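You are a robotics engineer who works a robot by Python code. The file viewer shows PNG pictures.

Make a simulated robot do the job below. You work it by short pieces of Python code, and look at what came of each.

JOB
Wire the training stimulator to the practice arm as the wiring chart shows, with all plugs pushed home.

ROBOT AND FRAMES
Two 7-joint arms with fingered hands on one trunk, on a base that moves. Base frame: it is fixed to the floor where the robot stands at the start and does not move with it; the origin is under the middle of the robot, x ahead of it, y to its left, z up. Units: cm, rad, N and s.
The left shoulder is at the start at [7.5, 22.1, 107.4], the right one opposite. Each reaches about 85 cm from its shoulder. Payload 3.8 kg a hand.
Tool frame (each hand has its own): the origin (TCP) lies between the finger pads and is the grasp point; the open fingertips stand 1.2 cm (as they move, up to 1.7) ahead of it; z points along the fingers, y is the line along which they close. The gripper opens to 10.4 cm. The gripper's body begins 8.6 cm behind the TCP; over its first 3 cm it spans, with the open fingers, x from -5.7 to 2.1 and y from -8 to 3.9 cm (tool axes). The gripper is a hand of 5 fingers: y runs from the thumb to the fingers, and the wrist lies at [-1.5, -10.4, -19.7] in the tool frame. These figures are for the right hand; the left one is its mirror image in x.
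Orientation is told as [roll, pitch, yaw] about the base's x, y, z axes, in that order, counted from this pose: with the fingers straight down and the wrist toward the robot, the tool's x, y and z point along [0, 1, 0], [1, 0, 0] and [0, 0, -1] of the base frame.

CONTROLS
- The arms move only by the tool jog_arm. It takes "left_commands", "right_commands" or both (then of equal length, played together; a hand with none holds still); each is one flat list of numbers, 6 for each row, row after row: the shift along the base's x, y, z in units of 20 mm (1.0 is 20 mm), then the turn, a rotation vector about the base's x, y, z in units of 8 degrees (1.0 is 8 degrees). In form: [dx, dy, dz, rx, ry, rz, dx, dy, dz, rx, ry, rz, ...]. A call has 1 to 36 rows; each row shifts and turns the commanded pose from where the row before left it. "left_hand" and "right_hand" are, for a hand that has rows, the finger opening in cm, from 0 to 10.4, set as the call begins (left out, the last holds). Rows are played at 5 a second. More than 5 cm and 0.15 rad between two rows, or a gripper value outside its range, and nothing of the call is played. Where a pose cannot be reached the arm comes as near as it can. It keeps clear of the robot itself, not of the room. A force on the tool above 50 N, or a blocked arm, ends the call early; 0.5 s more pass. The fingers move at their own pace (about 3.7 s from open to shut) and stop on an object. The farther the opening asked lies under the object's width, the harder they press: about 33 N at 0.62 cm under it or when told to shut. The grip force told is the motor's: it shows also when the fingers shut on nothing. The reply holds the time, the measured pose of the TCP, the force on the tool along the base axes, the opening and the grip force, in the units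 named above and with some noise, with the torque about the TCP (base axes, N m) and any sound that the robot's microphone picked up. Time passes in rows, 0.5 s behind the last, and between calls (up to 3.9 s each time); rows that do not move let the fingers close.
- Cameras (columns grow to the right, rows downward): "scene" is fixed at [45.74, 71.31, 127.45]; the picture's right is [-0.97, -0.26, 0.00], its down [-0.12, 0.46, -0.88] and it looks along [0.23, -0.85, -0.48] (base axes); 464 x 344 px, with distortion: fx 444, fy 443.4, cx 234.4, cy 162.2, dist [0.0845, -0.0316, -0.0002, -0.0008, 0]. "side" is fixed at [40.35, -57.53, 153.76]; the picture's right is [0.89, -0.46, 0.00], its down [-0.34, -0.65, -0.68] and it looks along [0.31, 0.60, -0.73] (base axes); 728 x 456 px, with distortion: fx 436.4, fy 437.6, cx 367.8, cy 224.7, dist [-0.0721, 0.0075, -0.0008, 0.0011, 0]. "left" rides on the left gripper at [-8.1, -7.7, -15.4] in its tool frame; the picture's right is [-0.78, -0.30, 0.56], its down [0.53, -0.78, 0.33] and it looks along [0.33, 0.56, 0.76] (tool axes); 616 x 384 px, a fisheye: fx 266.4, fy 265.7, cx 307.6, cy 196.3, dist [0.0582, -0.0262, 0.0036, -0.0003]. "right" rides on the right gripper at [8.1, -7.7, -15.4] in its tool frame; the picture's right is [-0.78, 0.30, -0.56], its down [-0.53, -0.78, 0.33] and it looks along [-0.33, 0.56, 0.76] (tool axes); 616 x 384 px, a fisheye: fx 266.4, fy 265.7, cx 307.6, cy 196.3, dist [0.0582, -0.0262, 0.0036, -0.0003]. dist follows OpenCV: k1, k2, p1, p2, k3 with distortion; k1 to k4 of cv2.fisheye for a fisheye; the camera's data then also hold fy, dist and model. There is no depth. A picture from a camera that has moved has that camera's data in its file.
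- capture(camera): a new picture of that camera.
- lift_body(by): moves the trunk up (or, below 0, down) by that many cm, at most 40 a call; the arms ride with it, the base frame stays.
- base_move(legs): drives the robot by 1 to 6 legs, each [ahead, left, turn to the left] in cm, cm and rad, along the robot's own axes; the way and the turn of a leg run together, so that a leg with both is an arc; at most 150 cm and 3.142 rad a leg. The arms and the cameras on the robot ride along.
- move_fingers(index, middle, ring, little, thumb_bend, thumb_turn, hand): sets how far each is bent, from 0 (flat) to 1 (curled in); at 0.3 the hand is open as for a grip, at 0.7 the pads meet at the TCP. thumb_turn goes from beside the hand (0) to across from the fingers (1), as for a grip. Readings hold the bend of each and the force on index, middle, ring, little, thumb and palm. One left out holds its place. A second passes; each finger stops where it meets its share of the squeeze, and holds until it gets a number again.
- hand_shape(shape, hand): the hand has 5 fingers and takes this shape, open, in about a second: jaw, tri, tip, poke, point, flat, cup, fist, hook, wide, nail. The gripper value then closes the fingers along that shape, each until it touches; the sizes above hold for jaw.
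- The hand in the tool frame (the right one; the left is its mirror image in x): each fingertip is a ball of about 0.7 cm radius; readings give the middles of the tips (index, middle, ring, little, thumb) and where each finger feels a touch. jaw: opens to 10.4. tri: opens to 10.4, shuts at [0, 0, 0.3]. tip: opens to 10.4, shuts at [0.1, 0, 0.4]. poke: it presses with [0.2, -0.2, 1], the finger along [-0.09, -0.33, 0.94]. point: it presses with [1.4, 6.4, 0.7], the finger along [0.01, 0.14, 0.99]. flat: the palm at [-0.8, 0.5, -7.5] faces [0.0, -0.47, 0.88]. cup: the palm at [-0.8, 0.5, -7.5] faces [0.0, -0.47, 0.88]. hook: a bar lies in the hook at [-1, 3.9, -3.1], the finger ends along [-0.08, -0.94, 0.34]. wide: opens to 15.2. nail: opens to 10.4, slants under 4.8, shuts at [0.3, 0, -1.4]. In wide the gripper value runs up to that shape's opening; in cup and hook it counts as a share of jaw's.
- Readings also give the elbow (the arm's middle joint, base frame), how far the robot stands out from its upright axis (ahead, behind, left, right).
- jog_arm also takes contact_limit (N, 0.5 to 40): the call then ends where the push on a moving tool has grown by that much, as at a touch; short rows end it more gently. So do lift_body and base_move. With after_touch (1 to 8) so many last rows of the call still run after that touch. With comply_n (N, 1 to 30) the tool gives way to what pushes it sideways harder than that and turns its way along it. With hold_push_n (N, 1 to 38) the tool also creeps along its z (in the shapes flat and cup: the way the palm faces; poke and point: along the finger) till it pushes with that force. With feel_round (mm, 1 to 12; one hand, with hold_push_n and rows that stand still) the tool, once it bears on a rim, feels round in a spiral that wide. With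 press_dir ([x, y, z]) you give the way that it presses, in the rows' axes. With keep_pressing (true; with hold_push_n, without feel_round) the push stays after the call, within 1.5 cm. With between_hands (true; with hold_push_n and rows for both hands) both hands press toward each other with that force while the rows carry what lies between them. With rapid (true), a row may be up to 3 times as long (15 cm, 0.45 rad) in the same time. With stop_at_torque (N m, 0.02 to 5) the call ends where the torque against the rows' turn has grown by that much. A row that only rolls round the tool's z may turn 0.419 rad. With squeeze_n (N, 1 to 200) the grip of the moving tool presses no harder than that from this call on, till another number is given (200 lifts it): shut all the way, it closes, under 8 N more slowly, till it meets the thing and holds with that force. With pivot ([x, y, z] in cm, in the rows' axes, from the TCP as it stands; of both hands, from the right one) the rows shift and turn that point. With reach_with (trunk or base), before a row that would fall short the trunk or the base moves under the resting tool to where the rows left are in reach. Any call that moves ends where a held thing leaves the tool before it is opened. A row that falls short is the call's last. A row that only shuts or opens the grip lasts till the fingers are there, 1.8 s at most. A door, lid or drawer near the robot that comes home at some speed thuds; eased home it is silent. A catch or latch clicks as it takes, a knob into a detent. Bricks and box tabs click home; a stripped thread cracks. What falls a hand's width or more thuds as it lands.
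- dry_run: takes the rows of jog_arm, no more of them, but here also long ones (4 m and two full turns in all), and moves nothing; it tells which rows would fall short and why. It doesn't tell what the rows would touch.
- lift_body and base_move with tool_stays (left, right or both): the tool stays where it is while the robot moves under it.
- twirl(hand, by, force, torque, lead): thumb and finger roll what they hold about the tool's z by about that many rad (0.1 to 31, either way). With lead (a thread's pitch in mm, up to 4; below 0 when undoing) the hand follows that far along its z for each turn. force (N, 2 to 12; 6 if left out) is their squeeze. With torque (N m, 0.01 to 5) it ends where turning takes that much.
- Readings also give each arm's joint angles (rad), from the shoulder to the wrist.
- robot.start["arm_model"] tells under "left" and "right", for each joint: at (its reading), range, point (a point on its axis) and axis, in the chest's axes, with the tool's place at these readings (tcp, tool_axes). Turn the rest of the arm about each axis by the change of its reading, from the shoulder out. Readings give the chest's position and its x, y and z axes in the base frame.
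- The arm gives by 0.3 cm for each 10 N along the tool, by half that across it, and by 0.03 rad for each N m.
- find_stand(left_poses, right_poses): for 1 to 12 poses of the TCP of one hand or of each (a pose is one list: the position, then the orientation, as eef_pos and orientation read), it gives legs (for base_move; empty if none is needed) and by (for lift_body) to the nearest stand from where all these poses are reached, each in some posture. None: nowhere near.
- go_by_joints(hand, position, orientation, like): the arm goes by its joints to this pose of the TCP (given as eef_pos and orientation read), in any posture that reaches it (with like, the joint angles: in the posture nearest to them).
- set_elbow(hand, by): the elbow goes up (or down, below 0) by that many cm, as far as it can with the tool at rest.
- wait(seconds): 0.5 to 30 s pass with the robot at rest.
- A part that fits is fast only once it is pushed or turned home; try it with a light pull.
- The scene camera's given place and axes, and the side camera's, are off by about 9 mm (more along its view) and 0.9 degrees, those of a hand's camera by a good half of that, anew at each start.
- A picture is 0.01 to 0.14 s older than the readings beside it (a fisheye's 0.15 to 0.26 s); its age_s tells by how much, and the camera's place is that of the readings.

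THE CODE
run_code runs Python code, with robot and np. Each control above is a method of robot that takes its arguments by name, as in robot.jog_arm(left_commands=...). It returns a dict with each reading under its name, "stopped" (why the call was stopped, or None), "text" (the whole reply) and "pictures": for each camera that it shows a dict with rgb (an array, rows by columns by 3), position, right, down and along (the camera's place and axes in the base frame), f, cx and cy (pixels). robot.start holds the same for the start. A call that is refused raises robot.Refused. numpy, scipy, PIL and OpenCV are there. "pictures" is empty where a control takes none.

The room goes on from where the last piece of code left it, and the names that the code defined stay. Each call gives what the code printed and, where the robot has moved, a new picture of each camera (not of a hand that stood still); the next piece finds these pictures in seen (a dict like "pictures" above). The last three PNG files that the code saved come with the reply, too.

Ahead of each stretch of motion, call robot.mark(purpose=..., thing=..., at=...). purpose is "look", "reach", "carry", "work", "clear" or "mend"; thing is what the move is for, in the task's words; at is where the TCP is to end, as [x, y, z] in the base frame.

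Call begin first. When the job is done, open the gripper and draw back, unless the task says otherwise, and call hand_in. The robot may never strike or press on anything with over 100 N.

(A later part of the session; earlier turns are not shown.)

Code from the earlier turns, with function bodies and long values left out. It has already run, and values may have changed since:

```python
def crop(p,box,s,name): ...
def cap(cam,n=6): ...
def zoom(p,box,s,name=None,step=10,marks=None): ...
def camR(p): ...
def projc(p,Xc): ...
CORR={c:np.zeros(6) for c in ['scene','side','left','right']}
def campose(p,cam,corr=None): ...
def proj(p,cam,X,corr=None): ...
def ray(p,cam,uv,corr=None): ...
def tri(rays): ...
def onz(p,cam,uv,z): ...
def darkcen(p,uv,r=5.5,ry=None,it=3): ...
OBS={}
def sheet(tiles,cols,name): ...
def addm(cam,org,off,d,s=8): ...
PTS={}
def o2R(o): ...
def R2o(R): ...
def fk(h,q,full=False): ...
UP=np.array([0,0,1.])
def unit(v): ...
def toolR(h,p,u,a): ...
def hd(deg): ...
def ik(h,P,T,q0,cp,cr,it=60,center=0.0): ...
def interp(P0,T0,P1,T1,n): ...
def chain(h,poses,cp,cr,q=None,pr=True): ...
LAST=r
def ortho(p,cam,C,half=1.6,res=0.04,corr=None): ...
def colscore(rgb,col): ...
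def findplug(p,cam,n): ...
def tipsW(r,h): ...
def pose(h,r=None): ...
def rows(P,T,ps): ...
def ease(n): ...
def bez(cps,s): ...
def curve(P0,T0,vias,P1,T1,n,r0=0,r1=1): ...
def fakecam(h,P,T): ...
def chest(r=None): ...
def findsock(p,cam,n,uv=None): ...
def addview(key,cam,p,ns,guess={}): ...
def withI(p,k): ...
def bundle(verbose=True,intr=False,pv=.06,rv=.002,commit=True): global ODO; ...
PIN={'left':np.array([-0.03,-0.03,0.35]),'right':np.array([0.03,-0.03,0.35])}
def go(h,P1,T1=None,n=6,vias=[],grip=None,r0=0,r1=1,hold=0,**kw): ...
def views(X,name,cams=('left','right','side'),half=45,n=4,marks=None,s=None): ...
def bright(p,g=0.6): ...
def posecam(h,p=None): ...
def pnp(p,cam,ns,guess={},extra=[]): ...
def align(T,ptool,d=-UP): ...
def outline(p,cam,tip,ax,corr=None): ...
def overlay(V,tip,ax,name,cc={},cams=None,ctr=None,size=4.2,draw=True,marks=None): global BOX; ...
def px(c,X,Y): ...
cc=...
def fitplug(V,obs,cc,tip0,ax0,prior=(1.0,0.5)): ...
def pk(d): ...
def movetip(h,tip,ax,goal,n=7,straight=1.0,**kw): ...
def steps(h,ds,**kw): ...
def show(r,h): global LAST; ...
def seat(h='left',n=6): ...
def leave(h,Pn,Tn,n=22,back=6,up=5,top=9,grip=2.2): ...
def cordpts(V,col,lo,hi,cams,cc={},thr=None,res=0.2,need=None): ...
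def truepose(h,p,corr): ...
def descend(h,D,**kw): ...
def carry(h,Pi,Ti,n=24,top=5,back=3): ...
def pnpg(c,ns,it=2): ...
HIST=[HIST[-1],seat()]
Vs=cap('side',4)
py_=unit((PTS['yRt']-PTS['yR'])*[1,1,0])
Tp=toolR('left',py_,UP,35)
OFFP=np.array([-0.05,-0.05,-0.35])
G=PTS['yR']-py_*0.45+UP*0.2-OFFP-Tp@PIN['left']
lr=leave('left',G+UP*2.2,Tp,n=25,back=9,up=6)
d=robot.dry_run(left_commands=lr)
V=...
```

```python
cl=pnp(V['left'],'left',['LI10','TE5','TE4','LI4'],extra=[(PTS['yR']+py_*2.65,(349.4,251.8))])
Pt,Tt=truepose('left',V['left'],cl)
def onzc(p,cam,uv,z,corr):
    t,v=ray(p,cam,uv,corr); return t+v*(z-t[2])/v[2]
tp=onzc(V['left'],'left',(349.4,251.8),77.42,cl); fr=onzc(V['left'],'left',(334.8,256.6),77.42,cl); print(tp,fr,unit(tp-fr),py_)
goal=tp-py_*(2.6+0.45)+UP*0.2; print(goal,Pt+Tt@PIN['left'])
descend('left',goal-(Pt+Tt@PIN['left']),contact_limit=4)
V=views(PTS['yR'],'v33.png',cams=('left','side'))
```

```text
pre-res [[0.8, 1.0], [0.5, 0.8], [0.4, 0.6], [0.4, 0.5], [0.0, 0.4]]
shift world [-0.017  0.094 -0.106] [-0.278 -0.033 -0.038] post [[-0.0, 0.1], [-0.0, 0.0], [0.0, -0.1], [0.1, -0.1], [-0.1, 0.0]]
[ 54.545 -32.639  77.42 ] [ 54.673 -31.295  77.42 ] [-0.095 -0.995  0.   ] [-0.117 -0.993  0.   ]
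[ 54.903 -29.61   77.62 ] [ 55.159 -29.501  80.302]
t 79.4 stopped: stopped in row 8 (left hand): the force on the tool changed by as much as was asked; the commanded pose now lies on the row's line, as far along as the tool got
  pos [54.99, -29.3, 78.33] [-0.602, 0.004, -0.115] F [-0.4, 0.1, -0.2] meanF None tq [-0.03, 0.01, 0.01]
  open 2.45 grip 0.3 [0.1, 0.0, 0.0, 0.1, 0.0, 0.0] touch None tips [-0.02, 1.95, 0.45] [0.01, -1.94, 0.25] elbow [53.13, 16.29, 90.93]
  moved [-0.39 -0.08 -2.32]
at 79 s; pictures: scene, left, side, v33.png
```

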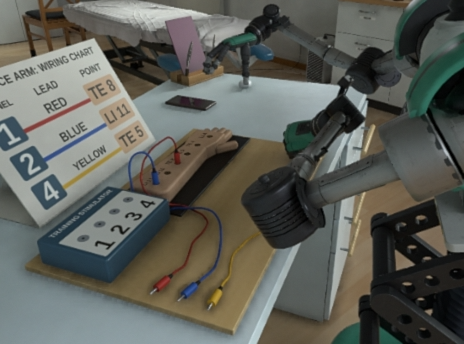

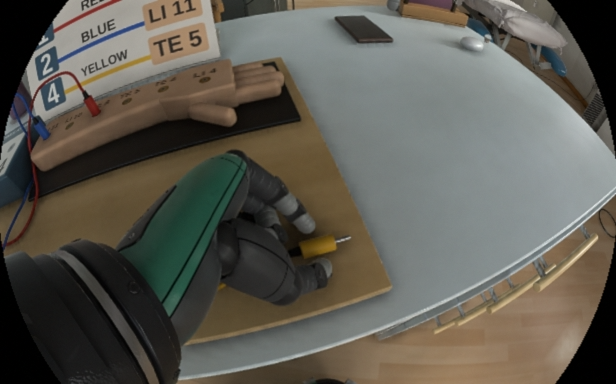

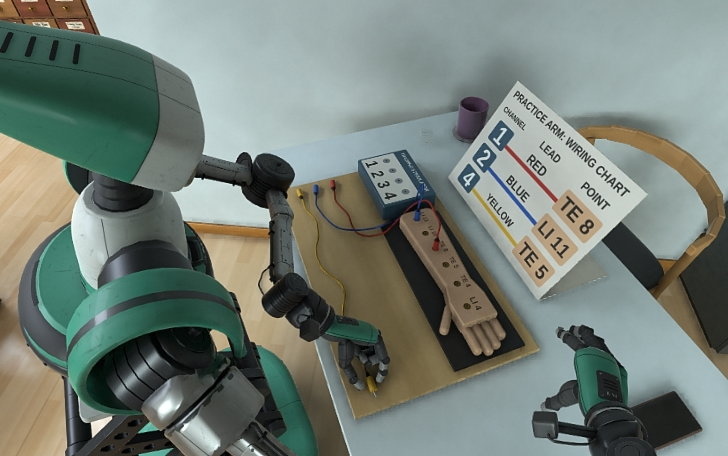

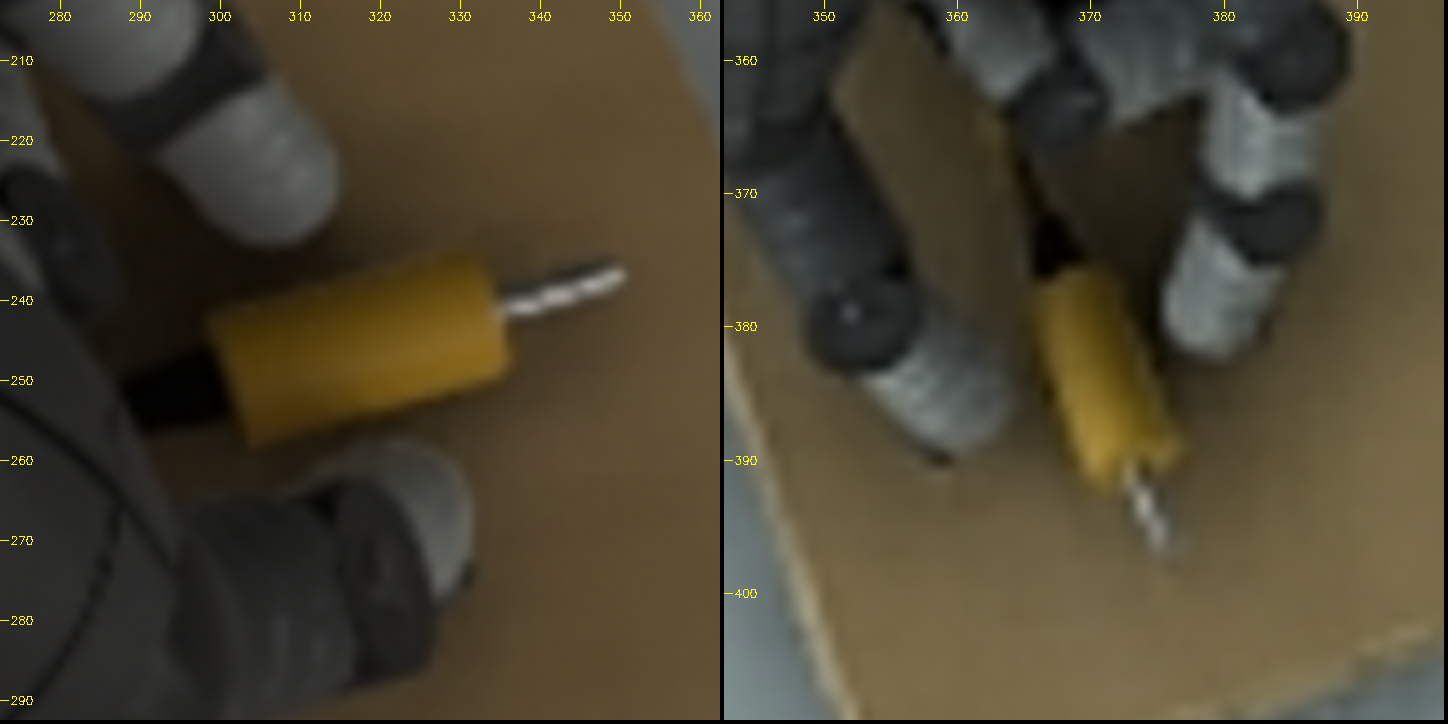

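```python
r=robot.jog_arm(left_commands=[0.]*6*6,left_hand=0,squeeze_n=16,hold_push_n=3,press_dir=[0,0,-1]); show(r,'left')
Tb=o2R([0.987,0.03,-1.468]); ptool=Tb.T@-UP; ttool=PIN['left']+np.array([.574,0,.819])*0.2+ptool*2.9
Ti=align(toolR('left',-UP,hd(195),35),ptool); OFFI=np.array([.25,.15,-.15])
Pi=PTS['TE5']+UP*1.1-Ti@ttool-OFFI
lr=carry('left',Pi,Ti,24,5,4); d=robot.dry_run(left_commands=lr); print(d['text'])
if 'every row is in reach' in d['text'] and min(r['left_finger forces'][0],r['left_finger forces'][4])>4:
    robot.mark(purpose='carry',thing='yellow lead plug to point TE 5',at=(Pi-UP*2.4).tolist())
    r=robot.jog_arm(left_commands=lr); show(r,'left'); print(Pi,R2o(Ti))
    V={c:cap(c,6) for c in ['left','right','scene']}
    P_,T_=pose('left'); tip=P_+T_@ttool+OFFI; ax=T_@ptool
    overlay(V,tip,ax,'v34.png',cc,['left','right','scene'],draw=False)
```

```text
t 82.1 stopped: None
  pos [55.06, -29.51, 78.47] [-0.603, 0.004, -0.115] F [-0.4, 0.0, 3.1] meanF [0.56, -0.62, 4.2] tq [-0.01, -0.01, 0.0]
  open 0.29 grip 16.2 [15.2, 0.0, 0.0, 0.1, 14.1, 0.0] touch [[-0.14, 0.4, 0.46], None, None, None, [0.03, -0.6, 0.44]] tips [-0.15, 0.78, 0.43] [0.04, -0.97, 0.17] elbow [53.16, 16.27, 91.0]
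every row is in reach
left fingertips at the last pose, as now bent (base frame): [[80.2, -16.0, 84.4], [75.4, -16.4, 88.8], [75.7, -16.1, 90.5], [75.9, -16.0, 91.9], [79.7, -14.3, 84.9]]
t 87.8 stopped: None
  pos [79.78, -15.08, 84.76] [0.988, 0.023, -1.309] F [0.6, -0.8, -0.5] meanF None tq [0.01, 0.02, -0.01]
  open 0.27 grip 15.6 [13.4, 0.1, 0.1, 0.0, 12.9, 0.1] touch [[-0.11, 0.45, 0.48], None, None, None, [-0.05, -0.61, 0.38]] tips [-0.15, 0.78, 0.43] [-0.21, -0.99, 0.15] elbow [58.07, 21.0, 108.76]
[ 79.749 -15.478  85.086] [ 0.987  0.03  -1.309]
at 89 s; pictures: scene, left, side, v34.png
```

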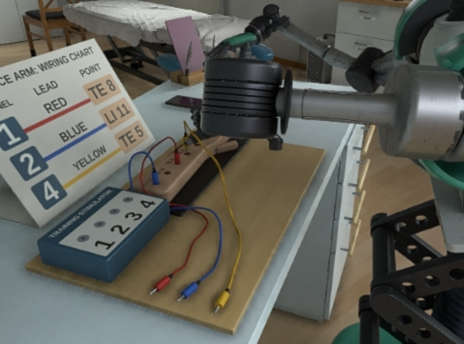

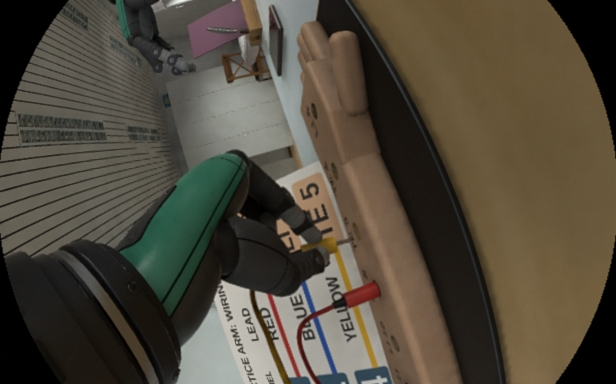

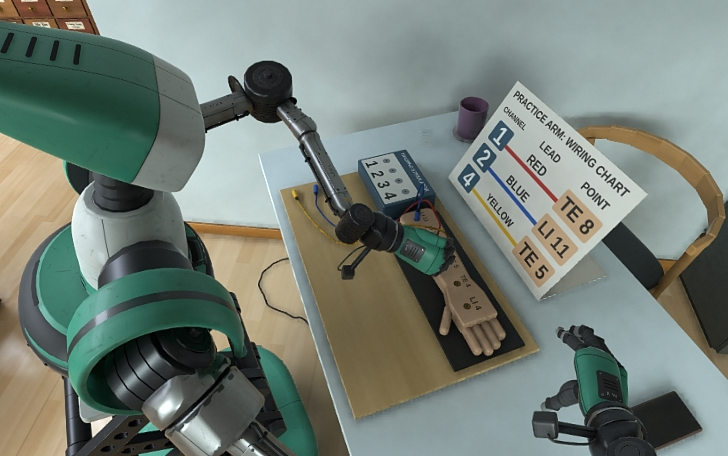

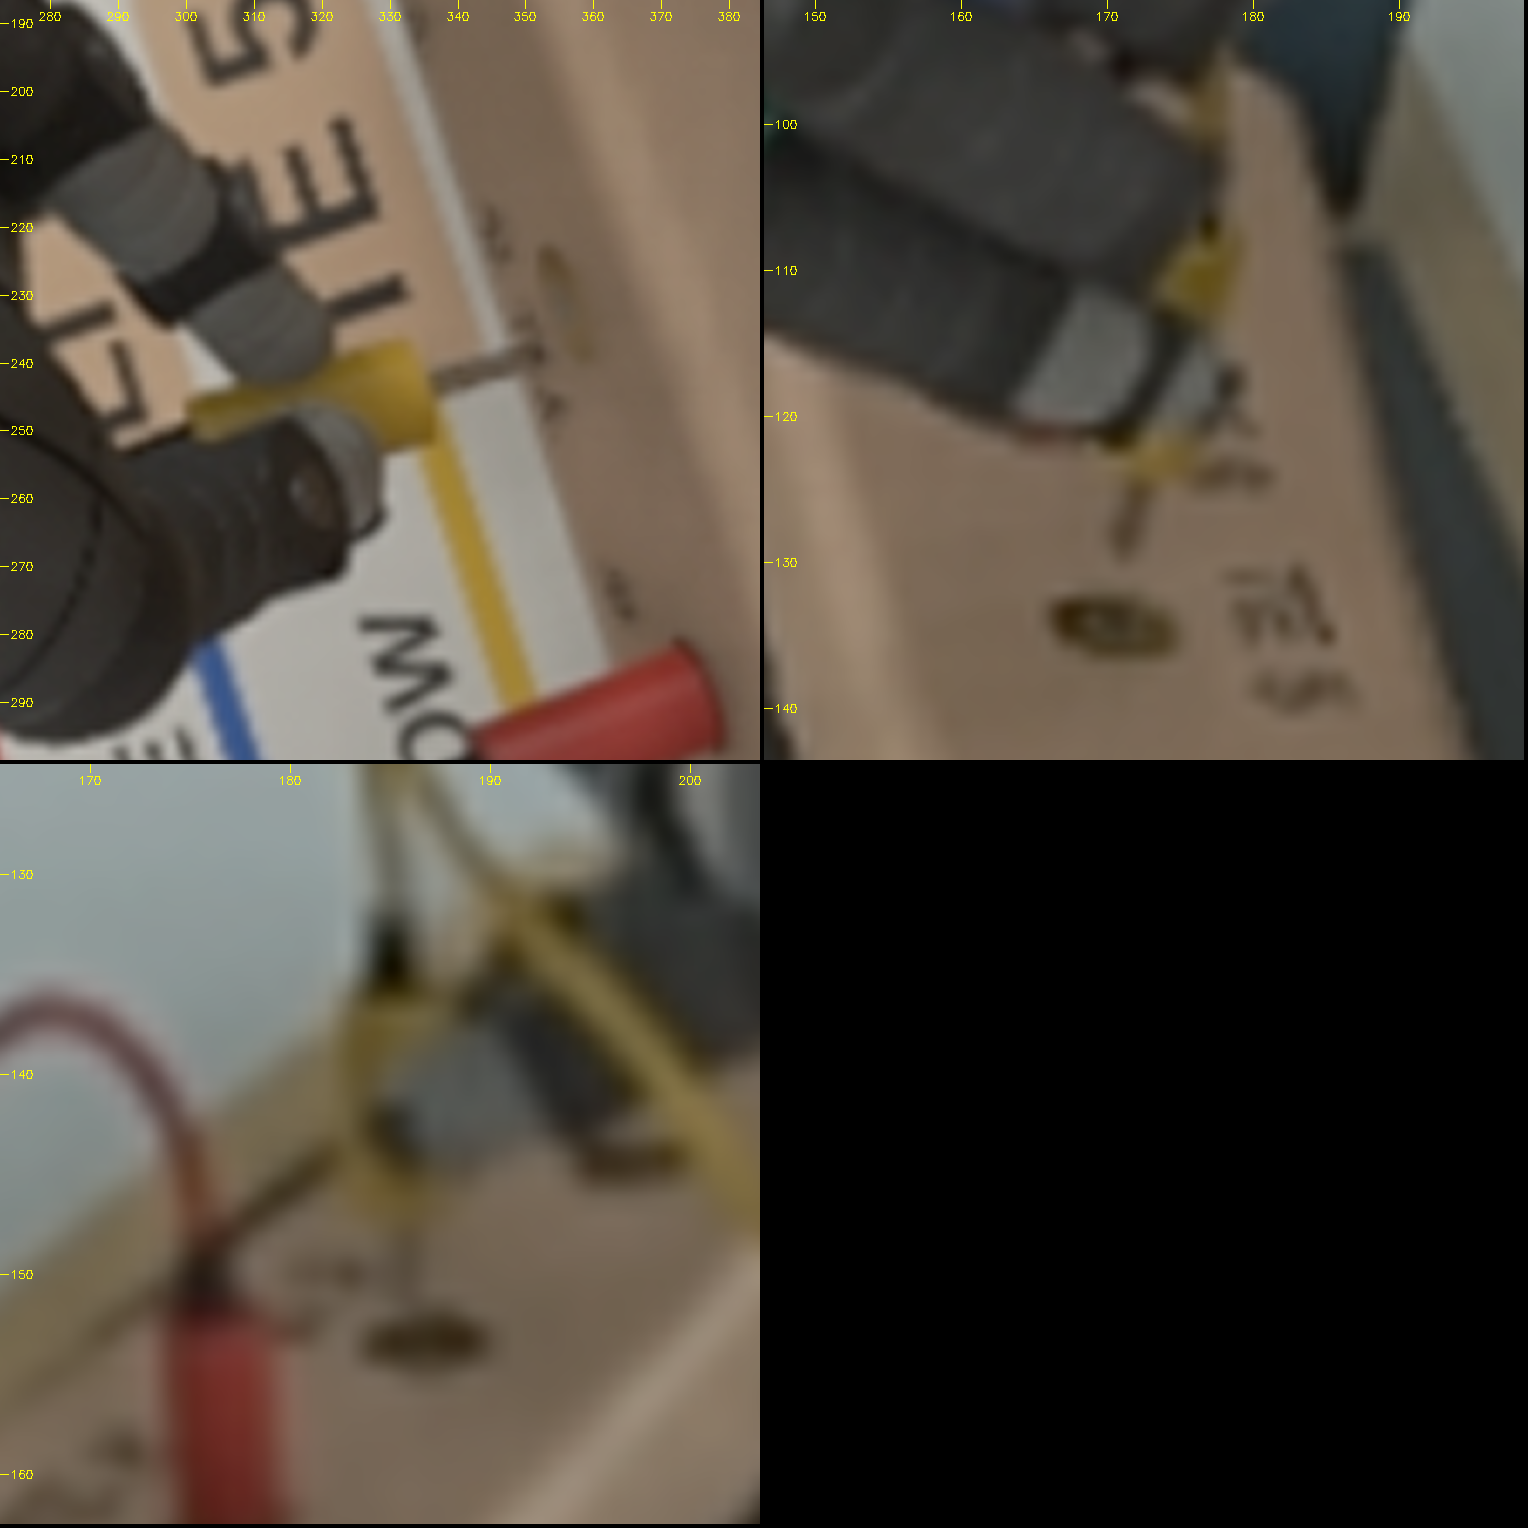

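```python
cc['left']=CORR['left'].copy()
off=px('left',567,305)-proj(V['left'],'left',PTS['TE5'])[0]; print(off)
nsl=['LI10','TE5','TE4','LI4']
cc['left']=pnp(V['left'],'left',['LI10','TE4','LI4'],{n:proj(V['left'],'left',PTS[n])[0]+off for n in nsl},extra=[(PTS['TE5'],px('left',567,305))]); pnpg('right',['TE5','TE4','LI4'],1)
ob=pk(dict(left=[(505,366,'axis'),(455,382,'axis'),(423,392,'front'),(186,402,'edge'),(395,340,'edge'),(410,449,'edge'),(192,425,'edge')],
  right=[(1124,560,'tip'),(1135,505,'axis'),(1205,235,'rear'),(1240,265,'edge'),(1165,480,'edge')],
  scene=[(402,1270,'axis'),(390,950,'axis'),(393,993,'rear'),(333,1060,'edge')]))
tip,ax=fitplug(V,ob,cc,tip,ax); print(tip-PTS['TE5'],ax)
def incam(h,tip,ax):
    t,R=campose(V[h],h,cc[h]); return R.T@(tip-t),R.T@ax
def fromcam(h,ic):
    t,R=campose(V[h],h,cc[h]); return t+R@ic[0],R@ic[1]
IC=incam('left',tip,ax)
if np.linalg.norm((tip-PTS['TE5'])[:2])<.8 and ax[2]<-.98:
    tip,ax=movetip('left',tip,ax,PTS['TE5']+UP*0.35,4,hold=1)
    V={c:cap(c,6) for c in ['left','right','scene']}
    pnpg('left',['LI10','TE4','LI4'],1); pnpg('right',['TE4','LI4'],1)
    tip,ax=fromcam('left',IC); print(tip-PTS['TE5'],ax)
    overlay(V,tip,ax,'v35.png',cc,['left','right','scene'],marks=[PTS['TE5']])
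```

```text
[-1.794 -1.472]
pre-res [[2.2, 0.4], [2.1, 2.4], [1.7, 2.5], [1.8, 1.5]]
shift world [ 0.184  0.085 -0.138] [-0.182  0.089  0.238] post [[0.1, 0.0], [0.2, 0.2], [-0.0, -0.1], [-0.2, -0.2]]
pre-res [[0.7, 0.3], [0.5, 0.2], [0.6, 0.2]]
shift world [ 0.026  0.027 -0.014] [-0.049 -0.01  -0.116] post [[0.1, 0.0], [-0.1, -0.1], [0.0, 0.0]]
fit res [ 0.3 -0.5 -0.9 -0.5 -0.7 -0.9 -0.7 -0.2 -0.1 -1.1  0.1 -1.7 -0.1  0.6 -0.2  0.4  0.5 -0.7  0.3 -0.6] sd [0.055 0.034 0.024 0.026 0.02 ]
[0.14  0.473 0.663] [ 0.007  0.059 -0.998]
t 90.2 stopped: None
  pos [79.7, -15.56, 84.54] [0.968, -0.025, -1.306] F [-0.7, 0.1, -0.2] meanF None tq [-0.01, 0.03, 0.04]
  open 0.34 grip 15.9 [14.0, 0.0, 0.0, 0.0, 13.4, 0.0] touch [[-0.21, 0.36, 0.53], None, None, None, [-0.12, -0.58, 0.37]] tips [-0.3, 0.77, 0.5] [-0.21, -0.99, 0.15] elbow [58.08, 21.77, 108.03]
  err [ 0.038 -0.206  0.071] [0.408 0.022 0.169] pinch [ 79.955 -15.465  84.316]
pre-res [[1.4, 1.0], [2.7, 2.3], [2.9, 2.4]]
shift world [ 0.18   0.161 -0.142] [ 0.262  0.065 -0.009] post [[-0.0, -0.0], [0.1, 0.0], [-0.0, -0.0]]
pre-res [[0.6, 0.2], [0.6, 0.2]]
shift world [ 0.041 -0.03  -0.006] [-0.023 -0.031 -0.04 ] post [[-0.0, -0.0], [0.0, 0.0]]
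[0.012 0.048 0.463] [ 0.002  0.007 -1.   ]
at 90 s; pictures: scene, left, side, v35.png
```

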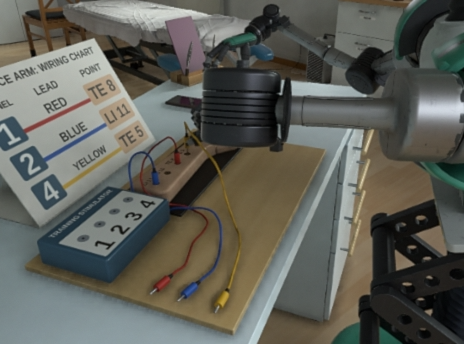

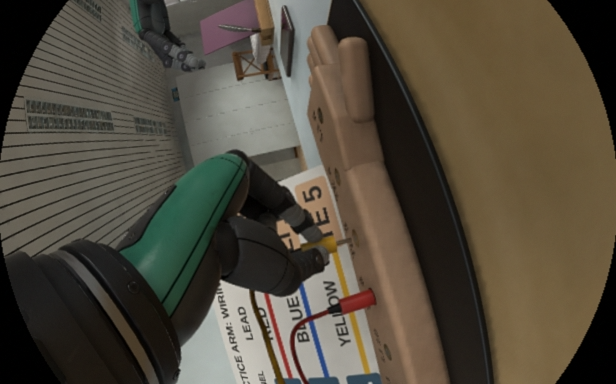

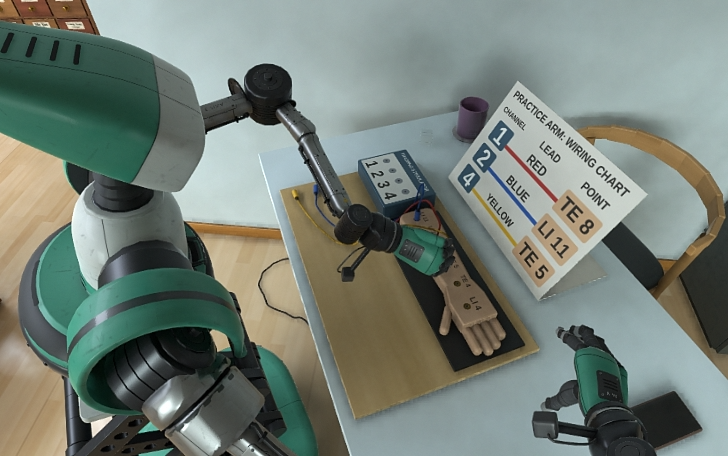

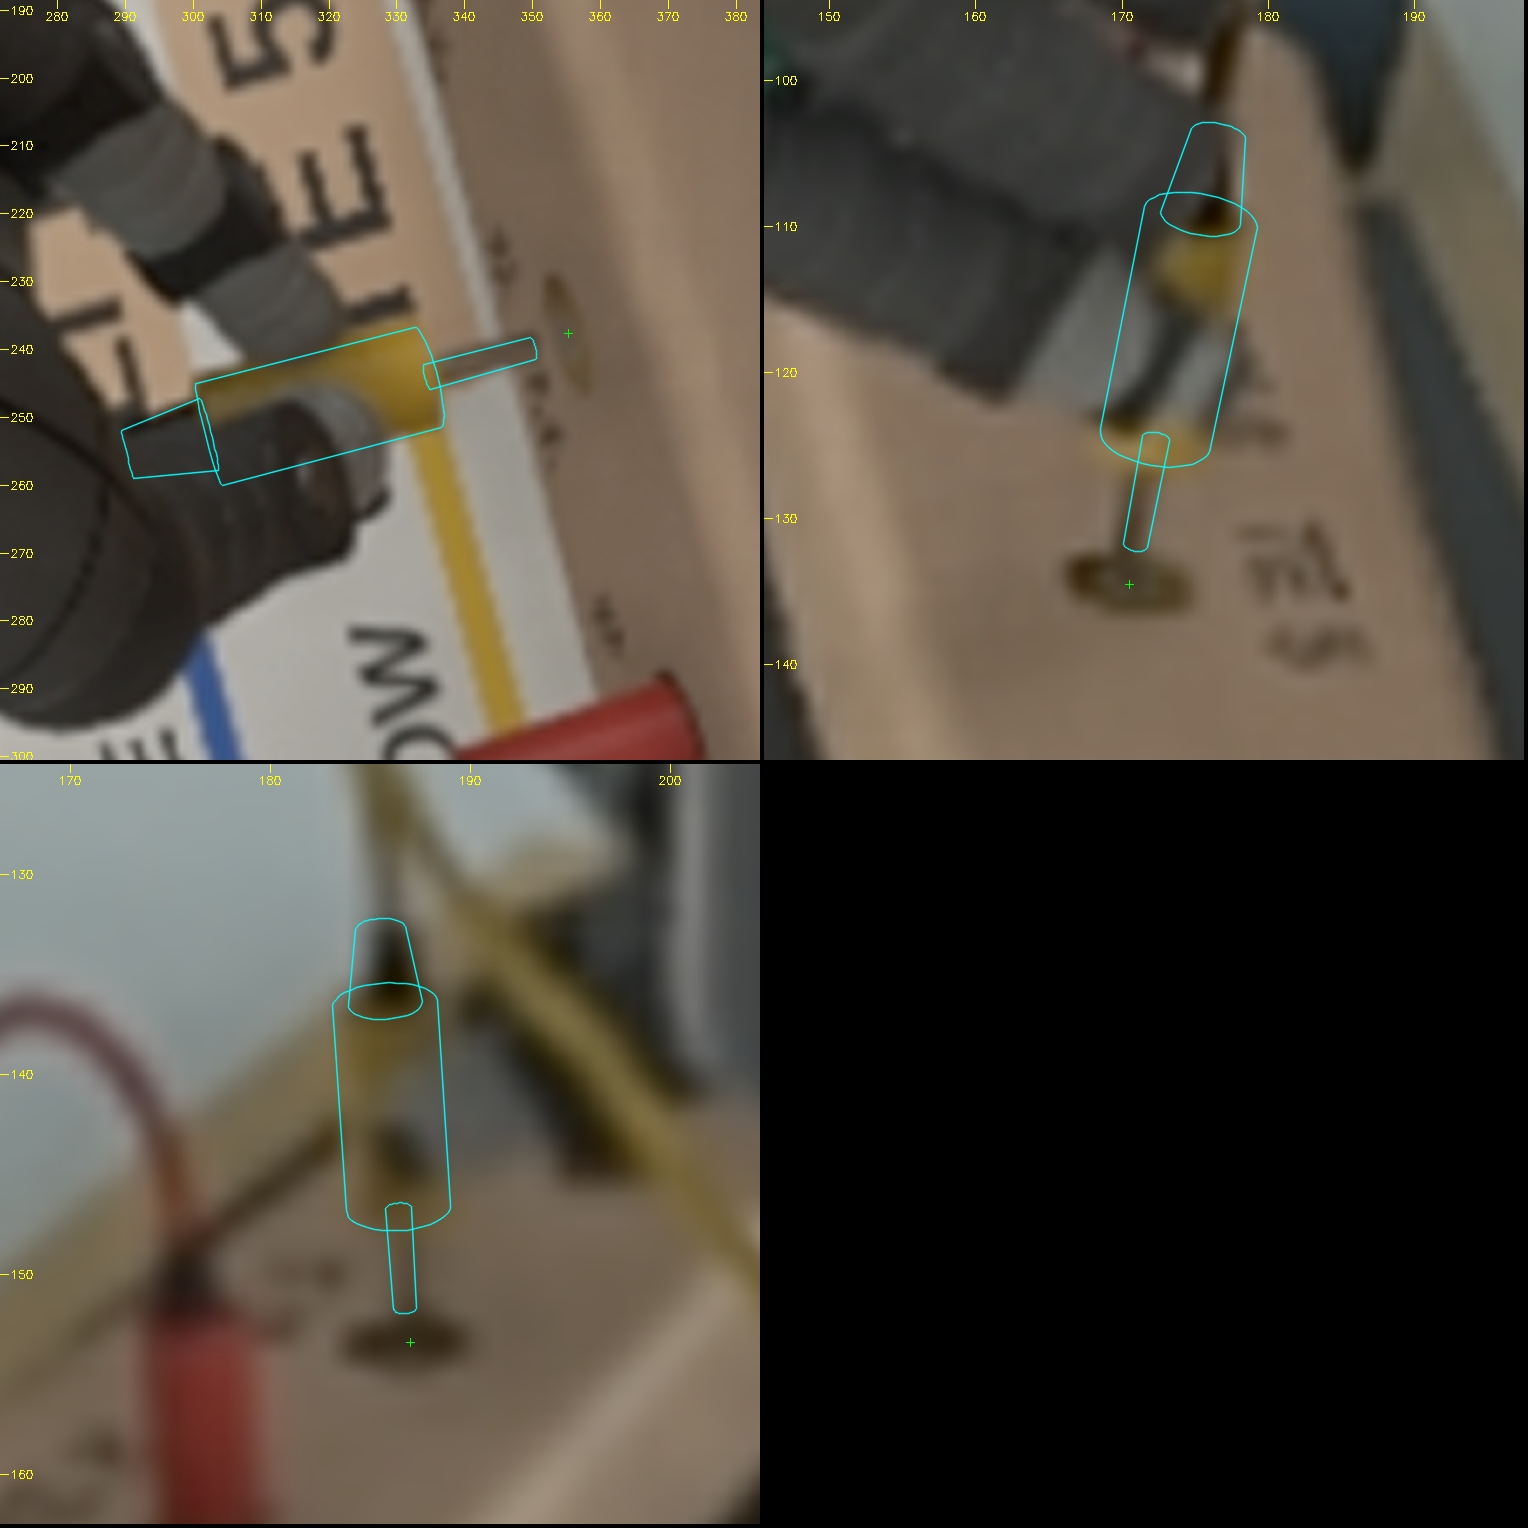

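```python
e=np.array([0.08,-0.06,-0.42])
robot.mark(purpose='work',thing='yellow lead plug into point TE 5',at=(pose('left')[0]+e-UP*1.3).tolist())
d=steps('left',[(e[0]*.7,e[1]*.7,-0.05),(e[0]*.3,e[1]*.3,-0.12)]+[(0,0,(e[2]-0.85)/7)]*7+[(0,0,0)]*2,contact_limit=8)
HIST=[seat()]; F=LAST.get('left_mean force') or LAST['left_contact_force']
if LAST['stopped'] is None and F[2]<7:
    d=steps('left',[(-0.06/7,-0.02/7,-1.3/7)]*7+[(0,0,0)]*2,contact_limit=17,squeeze_n=18)
    HIST.append(seat())
sheet(HIST,2,'v36.png')
```

```text
t 92.6 stopped: None
  pos [79.75, -15.68, 83.35] [0.973, -0.027, -1.306] F [-0.2, 0.4, 5.2] meanF [-0.66, -0.33, 6.0] tq [-0.01, 0.0, 0.01]
  open 0.37 grip 15.8 [13.8, 0.0, 0.1, 0.0, 14.1, 0.0] touch [[-0.15, 0.34, 0.48], None, None, None, [-0.1, -0.45, 0.36]] tips [-0.24, 0.78, 0.39] [-0.18, -0.96, 0.25] elbow [58.1, 21.2, 107.11]
  moved [ 0.05 -0.12 -1.19]
t 94.9 stopped: None
  pos [79.43, -15.75, 82.07] [0.969, -0.025, -1.31] F [-4.4, 0.5, 3.3] meanF [-4.05, -0.31, 2.65] tq [0.02, 0.01, -0.03]
  open 0.01 grip 5.5 [0.1, 0.0, 0.1, 0.0, 0.1, 0.1] touch None tips [-0.23, 0.41, 0.36] [-0.12, -0.76, 0.23] elbow [58.07, 20.95, 106.55]
  moved [-0.32 -0.07 -1.28]
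at 95 s; pictures: scene, left, side, v36.png
```

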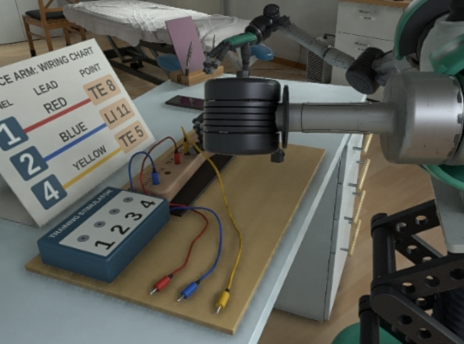

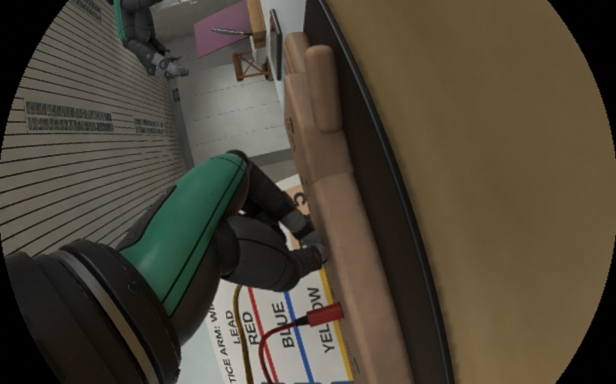

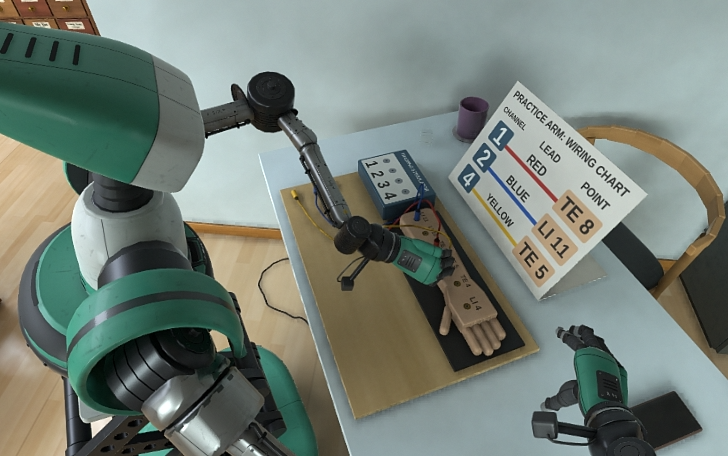

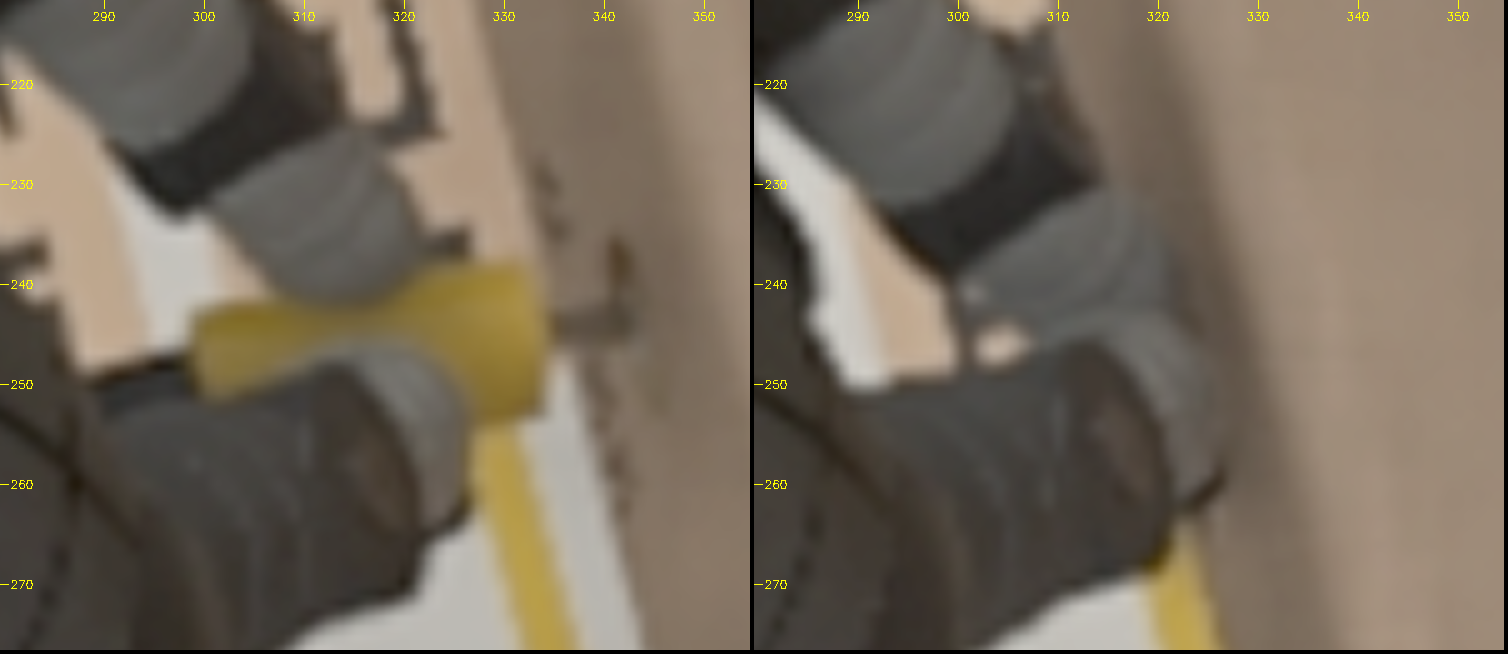

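```python
V={c:cap(c,6) for c in ['left','right','scene','side']}
pnpg('right',['TE4','LI4'],1)
overlay(V,PTS['TE5']-UP*.8,-UP,'v37.png',cc,['right','scene','side'],marks=[PTS['TE5']])
```

```text
pre-res [[-0.4, -0.1], [-0.5, -0.1]]
shift world [-0.046  0.006 -0.001] [0.031 0.029 0.009] post [[0.0, -0.0], [-0.0, 0.0]]
at 95 s; pictures: v37.png
```

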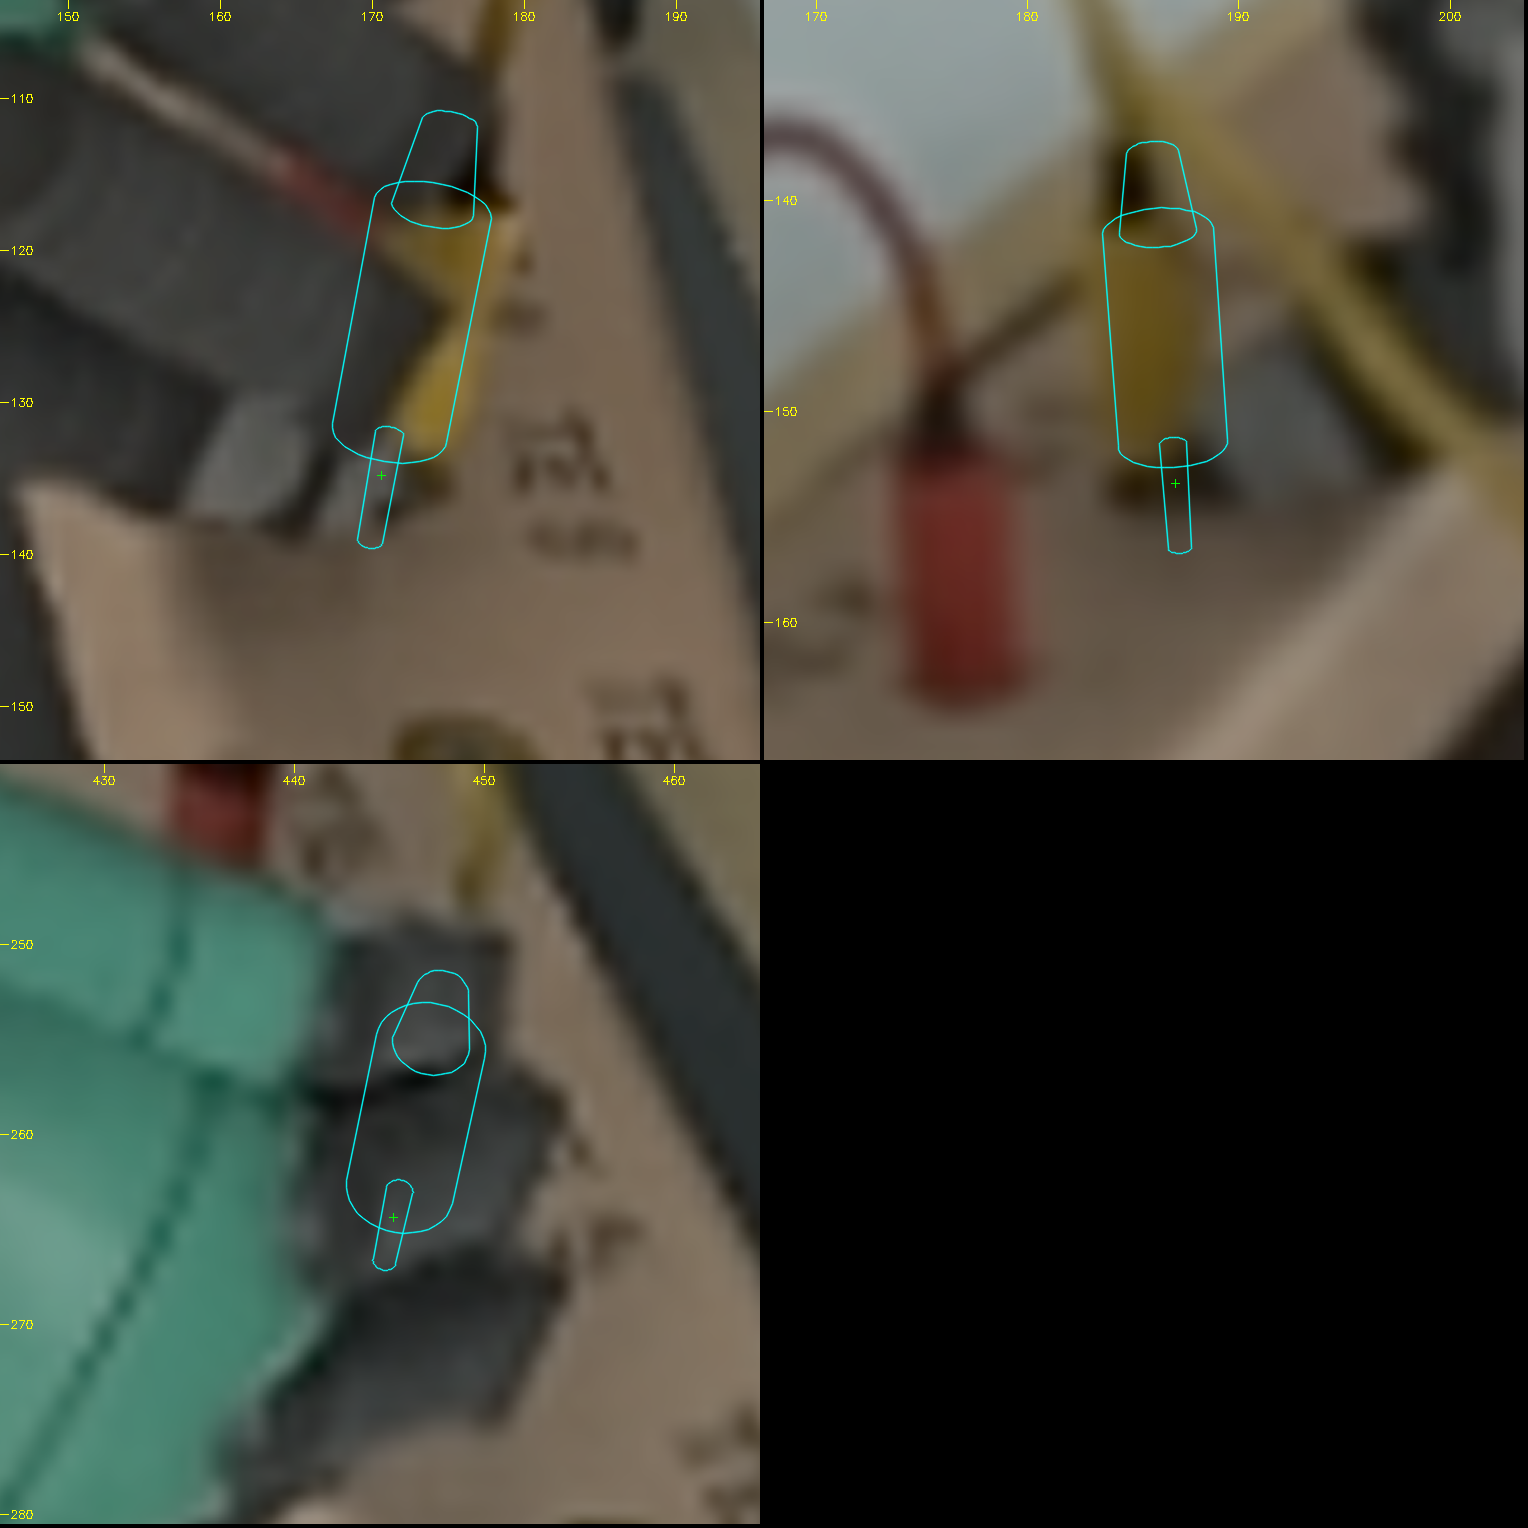

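```python
robot.mark(purpose='mend',thing='yellow lead plug in point TE 5',at=[80.1,-15.48,83.45])
d=steps('left',[(-0.2,0,0.2),(-0.05,0,0.3),(0,0.05,0.4),(0.05,0.05,0.4),(0.25,0.05,0.2),(0.25,0.05,0.1),(0.1,0,0),(0,0,0)],left_hand=2.1)
V={c:cap(c,8) for c in ['left','right','scene']}
pnpg('right',['TE4','LI4'],1); pnpg('left',['LI10','TE4','LI4'],2)
Pt,Tt=truepose('left',V['left'],cc['left']); print('pinch-socket',Pt+Tt@PIN['left']-PTS['TE5'])
overlay(V,PTS['TE5']-UP*.85,-UP,'v38.png',cc,['left','right','scene'],marks=Pt+np.array([[-.03,1.8,.38],[0,-1.9,.27]])@Tt.T)
```

```text
t 96.7 stopped: None
  pos [80.0, -15.48, 83.43] [0.969, -0.025, -1.307] F [-0.2, 0.2, -0.1] meanF None tq [0.03, 0.0, -0.01]
  open 2.13 grip 0.0 [0.0, 0.1, 0.0, 0.1, 0.1, 0.0] touch None tips [0.01, 1.71, 0.37] [-0.01, -1.93, 0.22] elbow [58.25, 21.41, 107.43]
  moved [0.57 0.27 1.36]
pre-res [[-0.4, 0.0], [-0.4, 0.1]]
shift world [-0.029 -0.035 -0.005] [0.019 0.012 0.051] post [[-0.0, -0.0], [0.0, 0.0]]
pre-res [[4.6, -0.2], [5.3, 1.0], [5.1, 0.2]]
shift world [ 0.072  0.305 -0.32 ] [ 0.083  0.192 -0.417] post [[-0.0, -0.1], [0.0, 0.3], [0.0, -0.2]]
pre-res [[4.7, -0.2], [5.3, 1.0], [5.1, 0.2]]
shift world [ 0.072  0.306 -0.325] [ 0.058  0.192 -0.413] post [[0.0, -0.1], [-0.0, 0.3], [0.0, -0.2]]
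pinch-socket [-0.342 -0.029  2.322]
at 97 s; pictures: scene, left, side, v38.png
```

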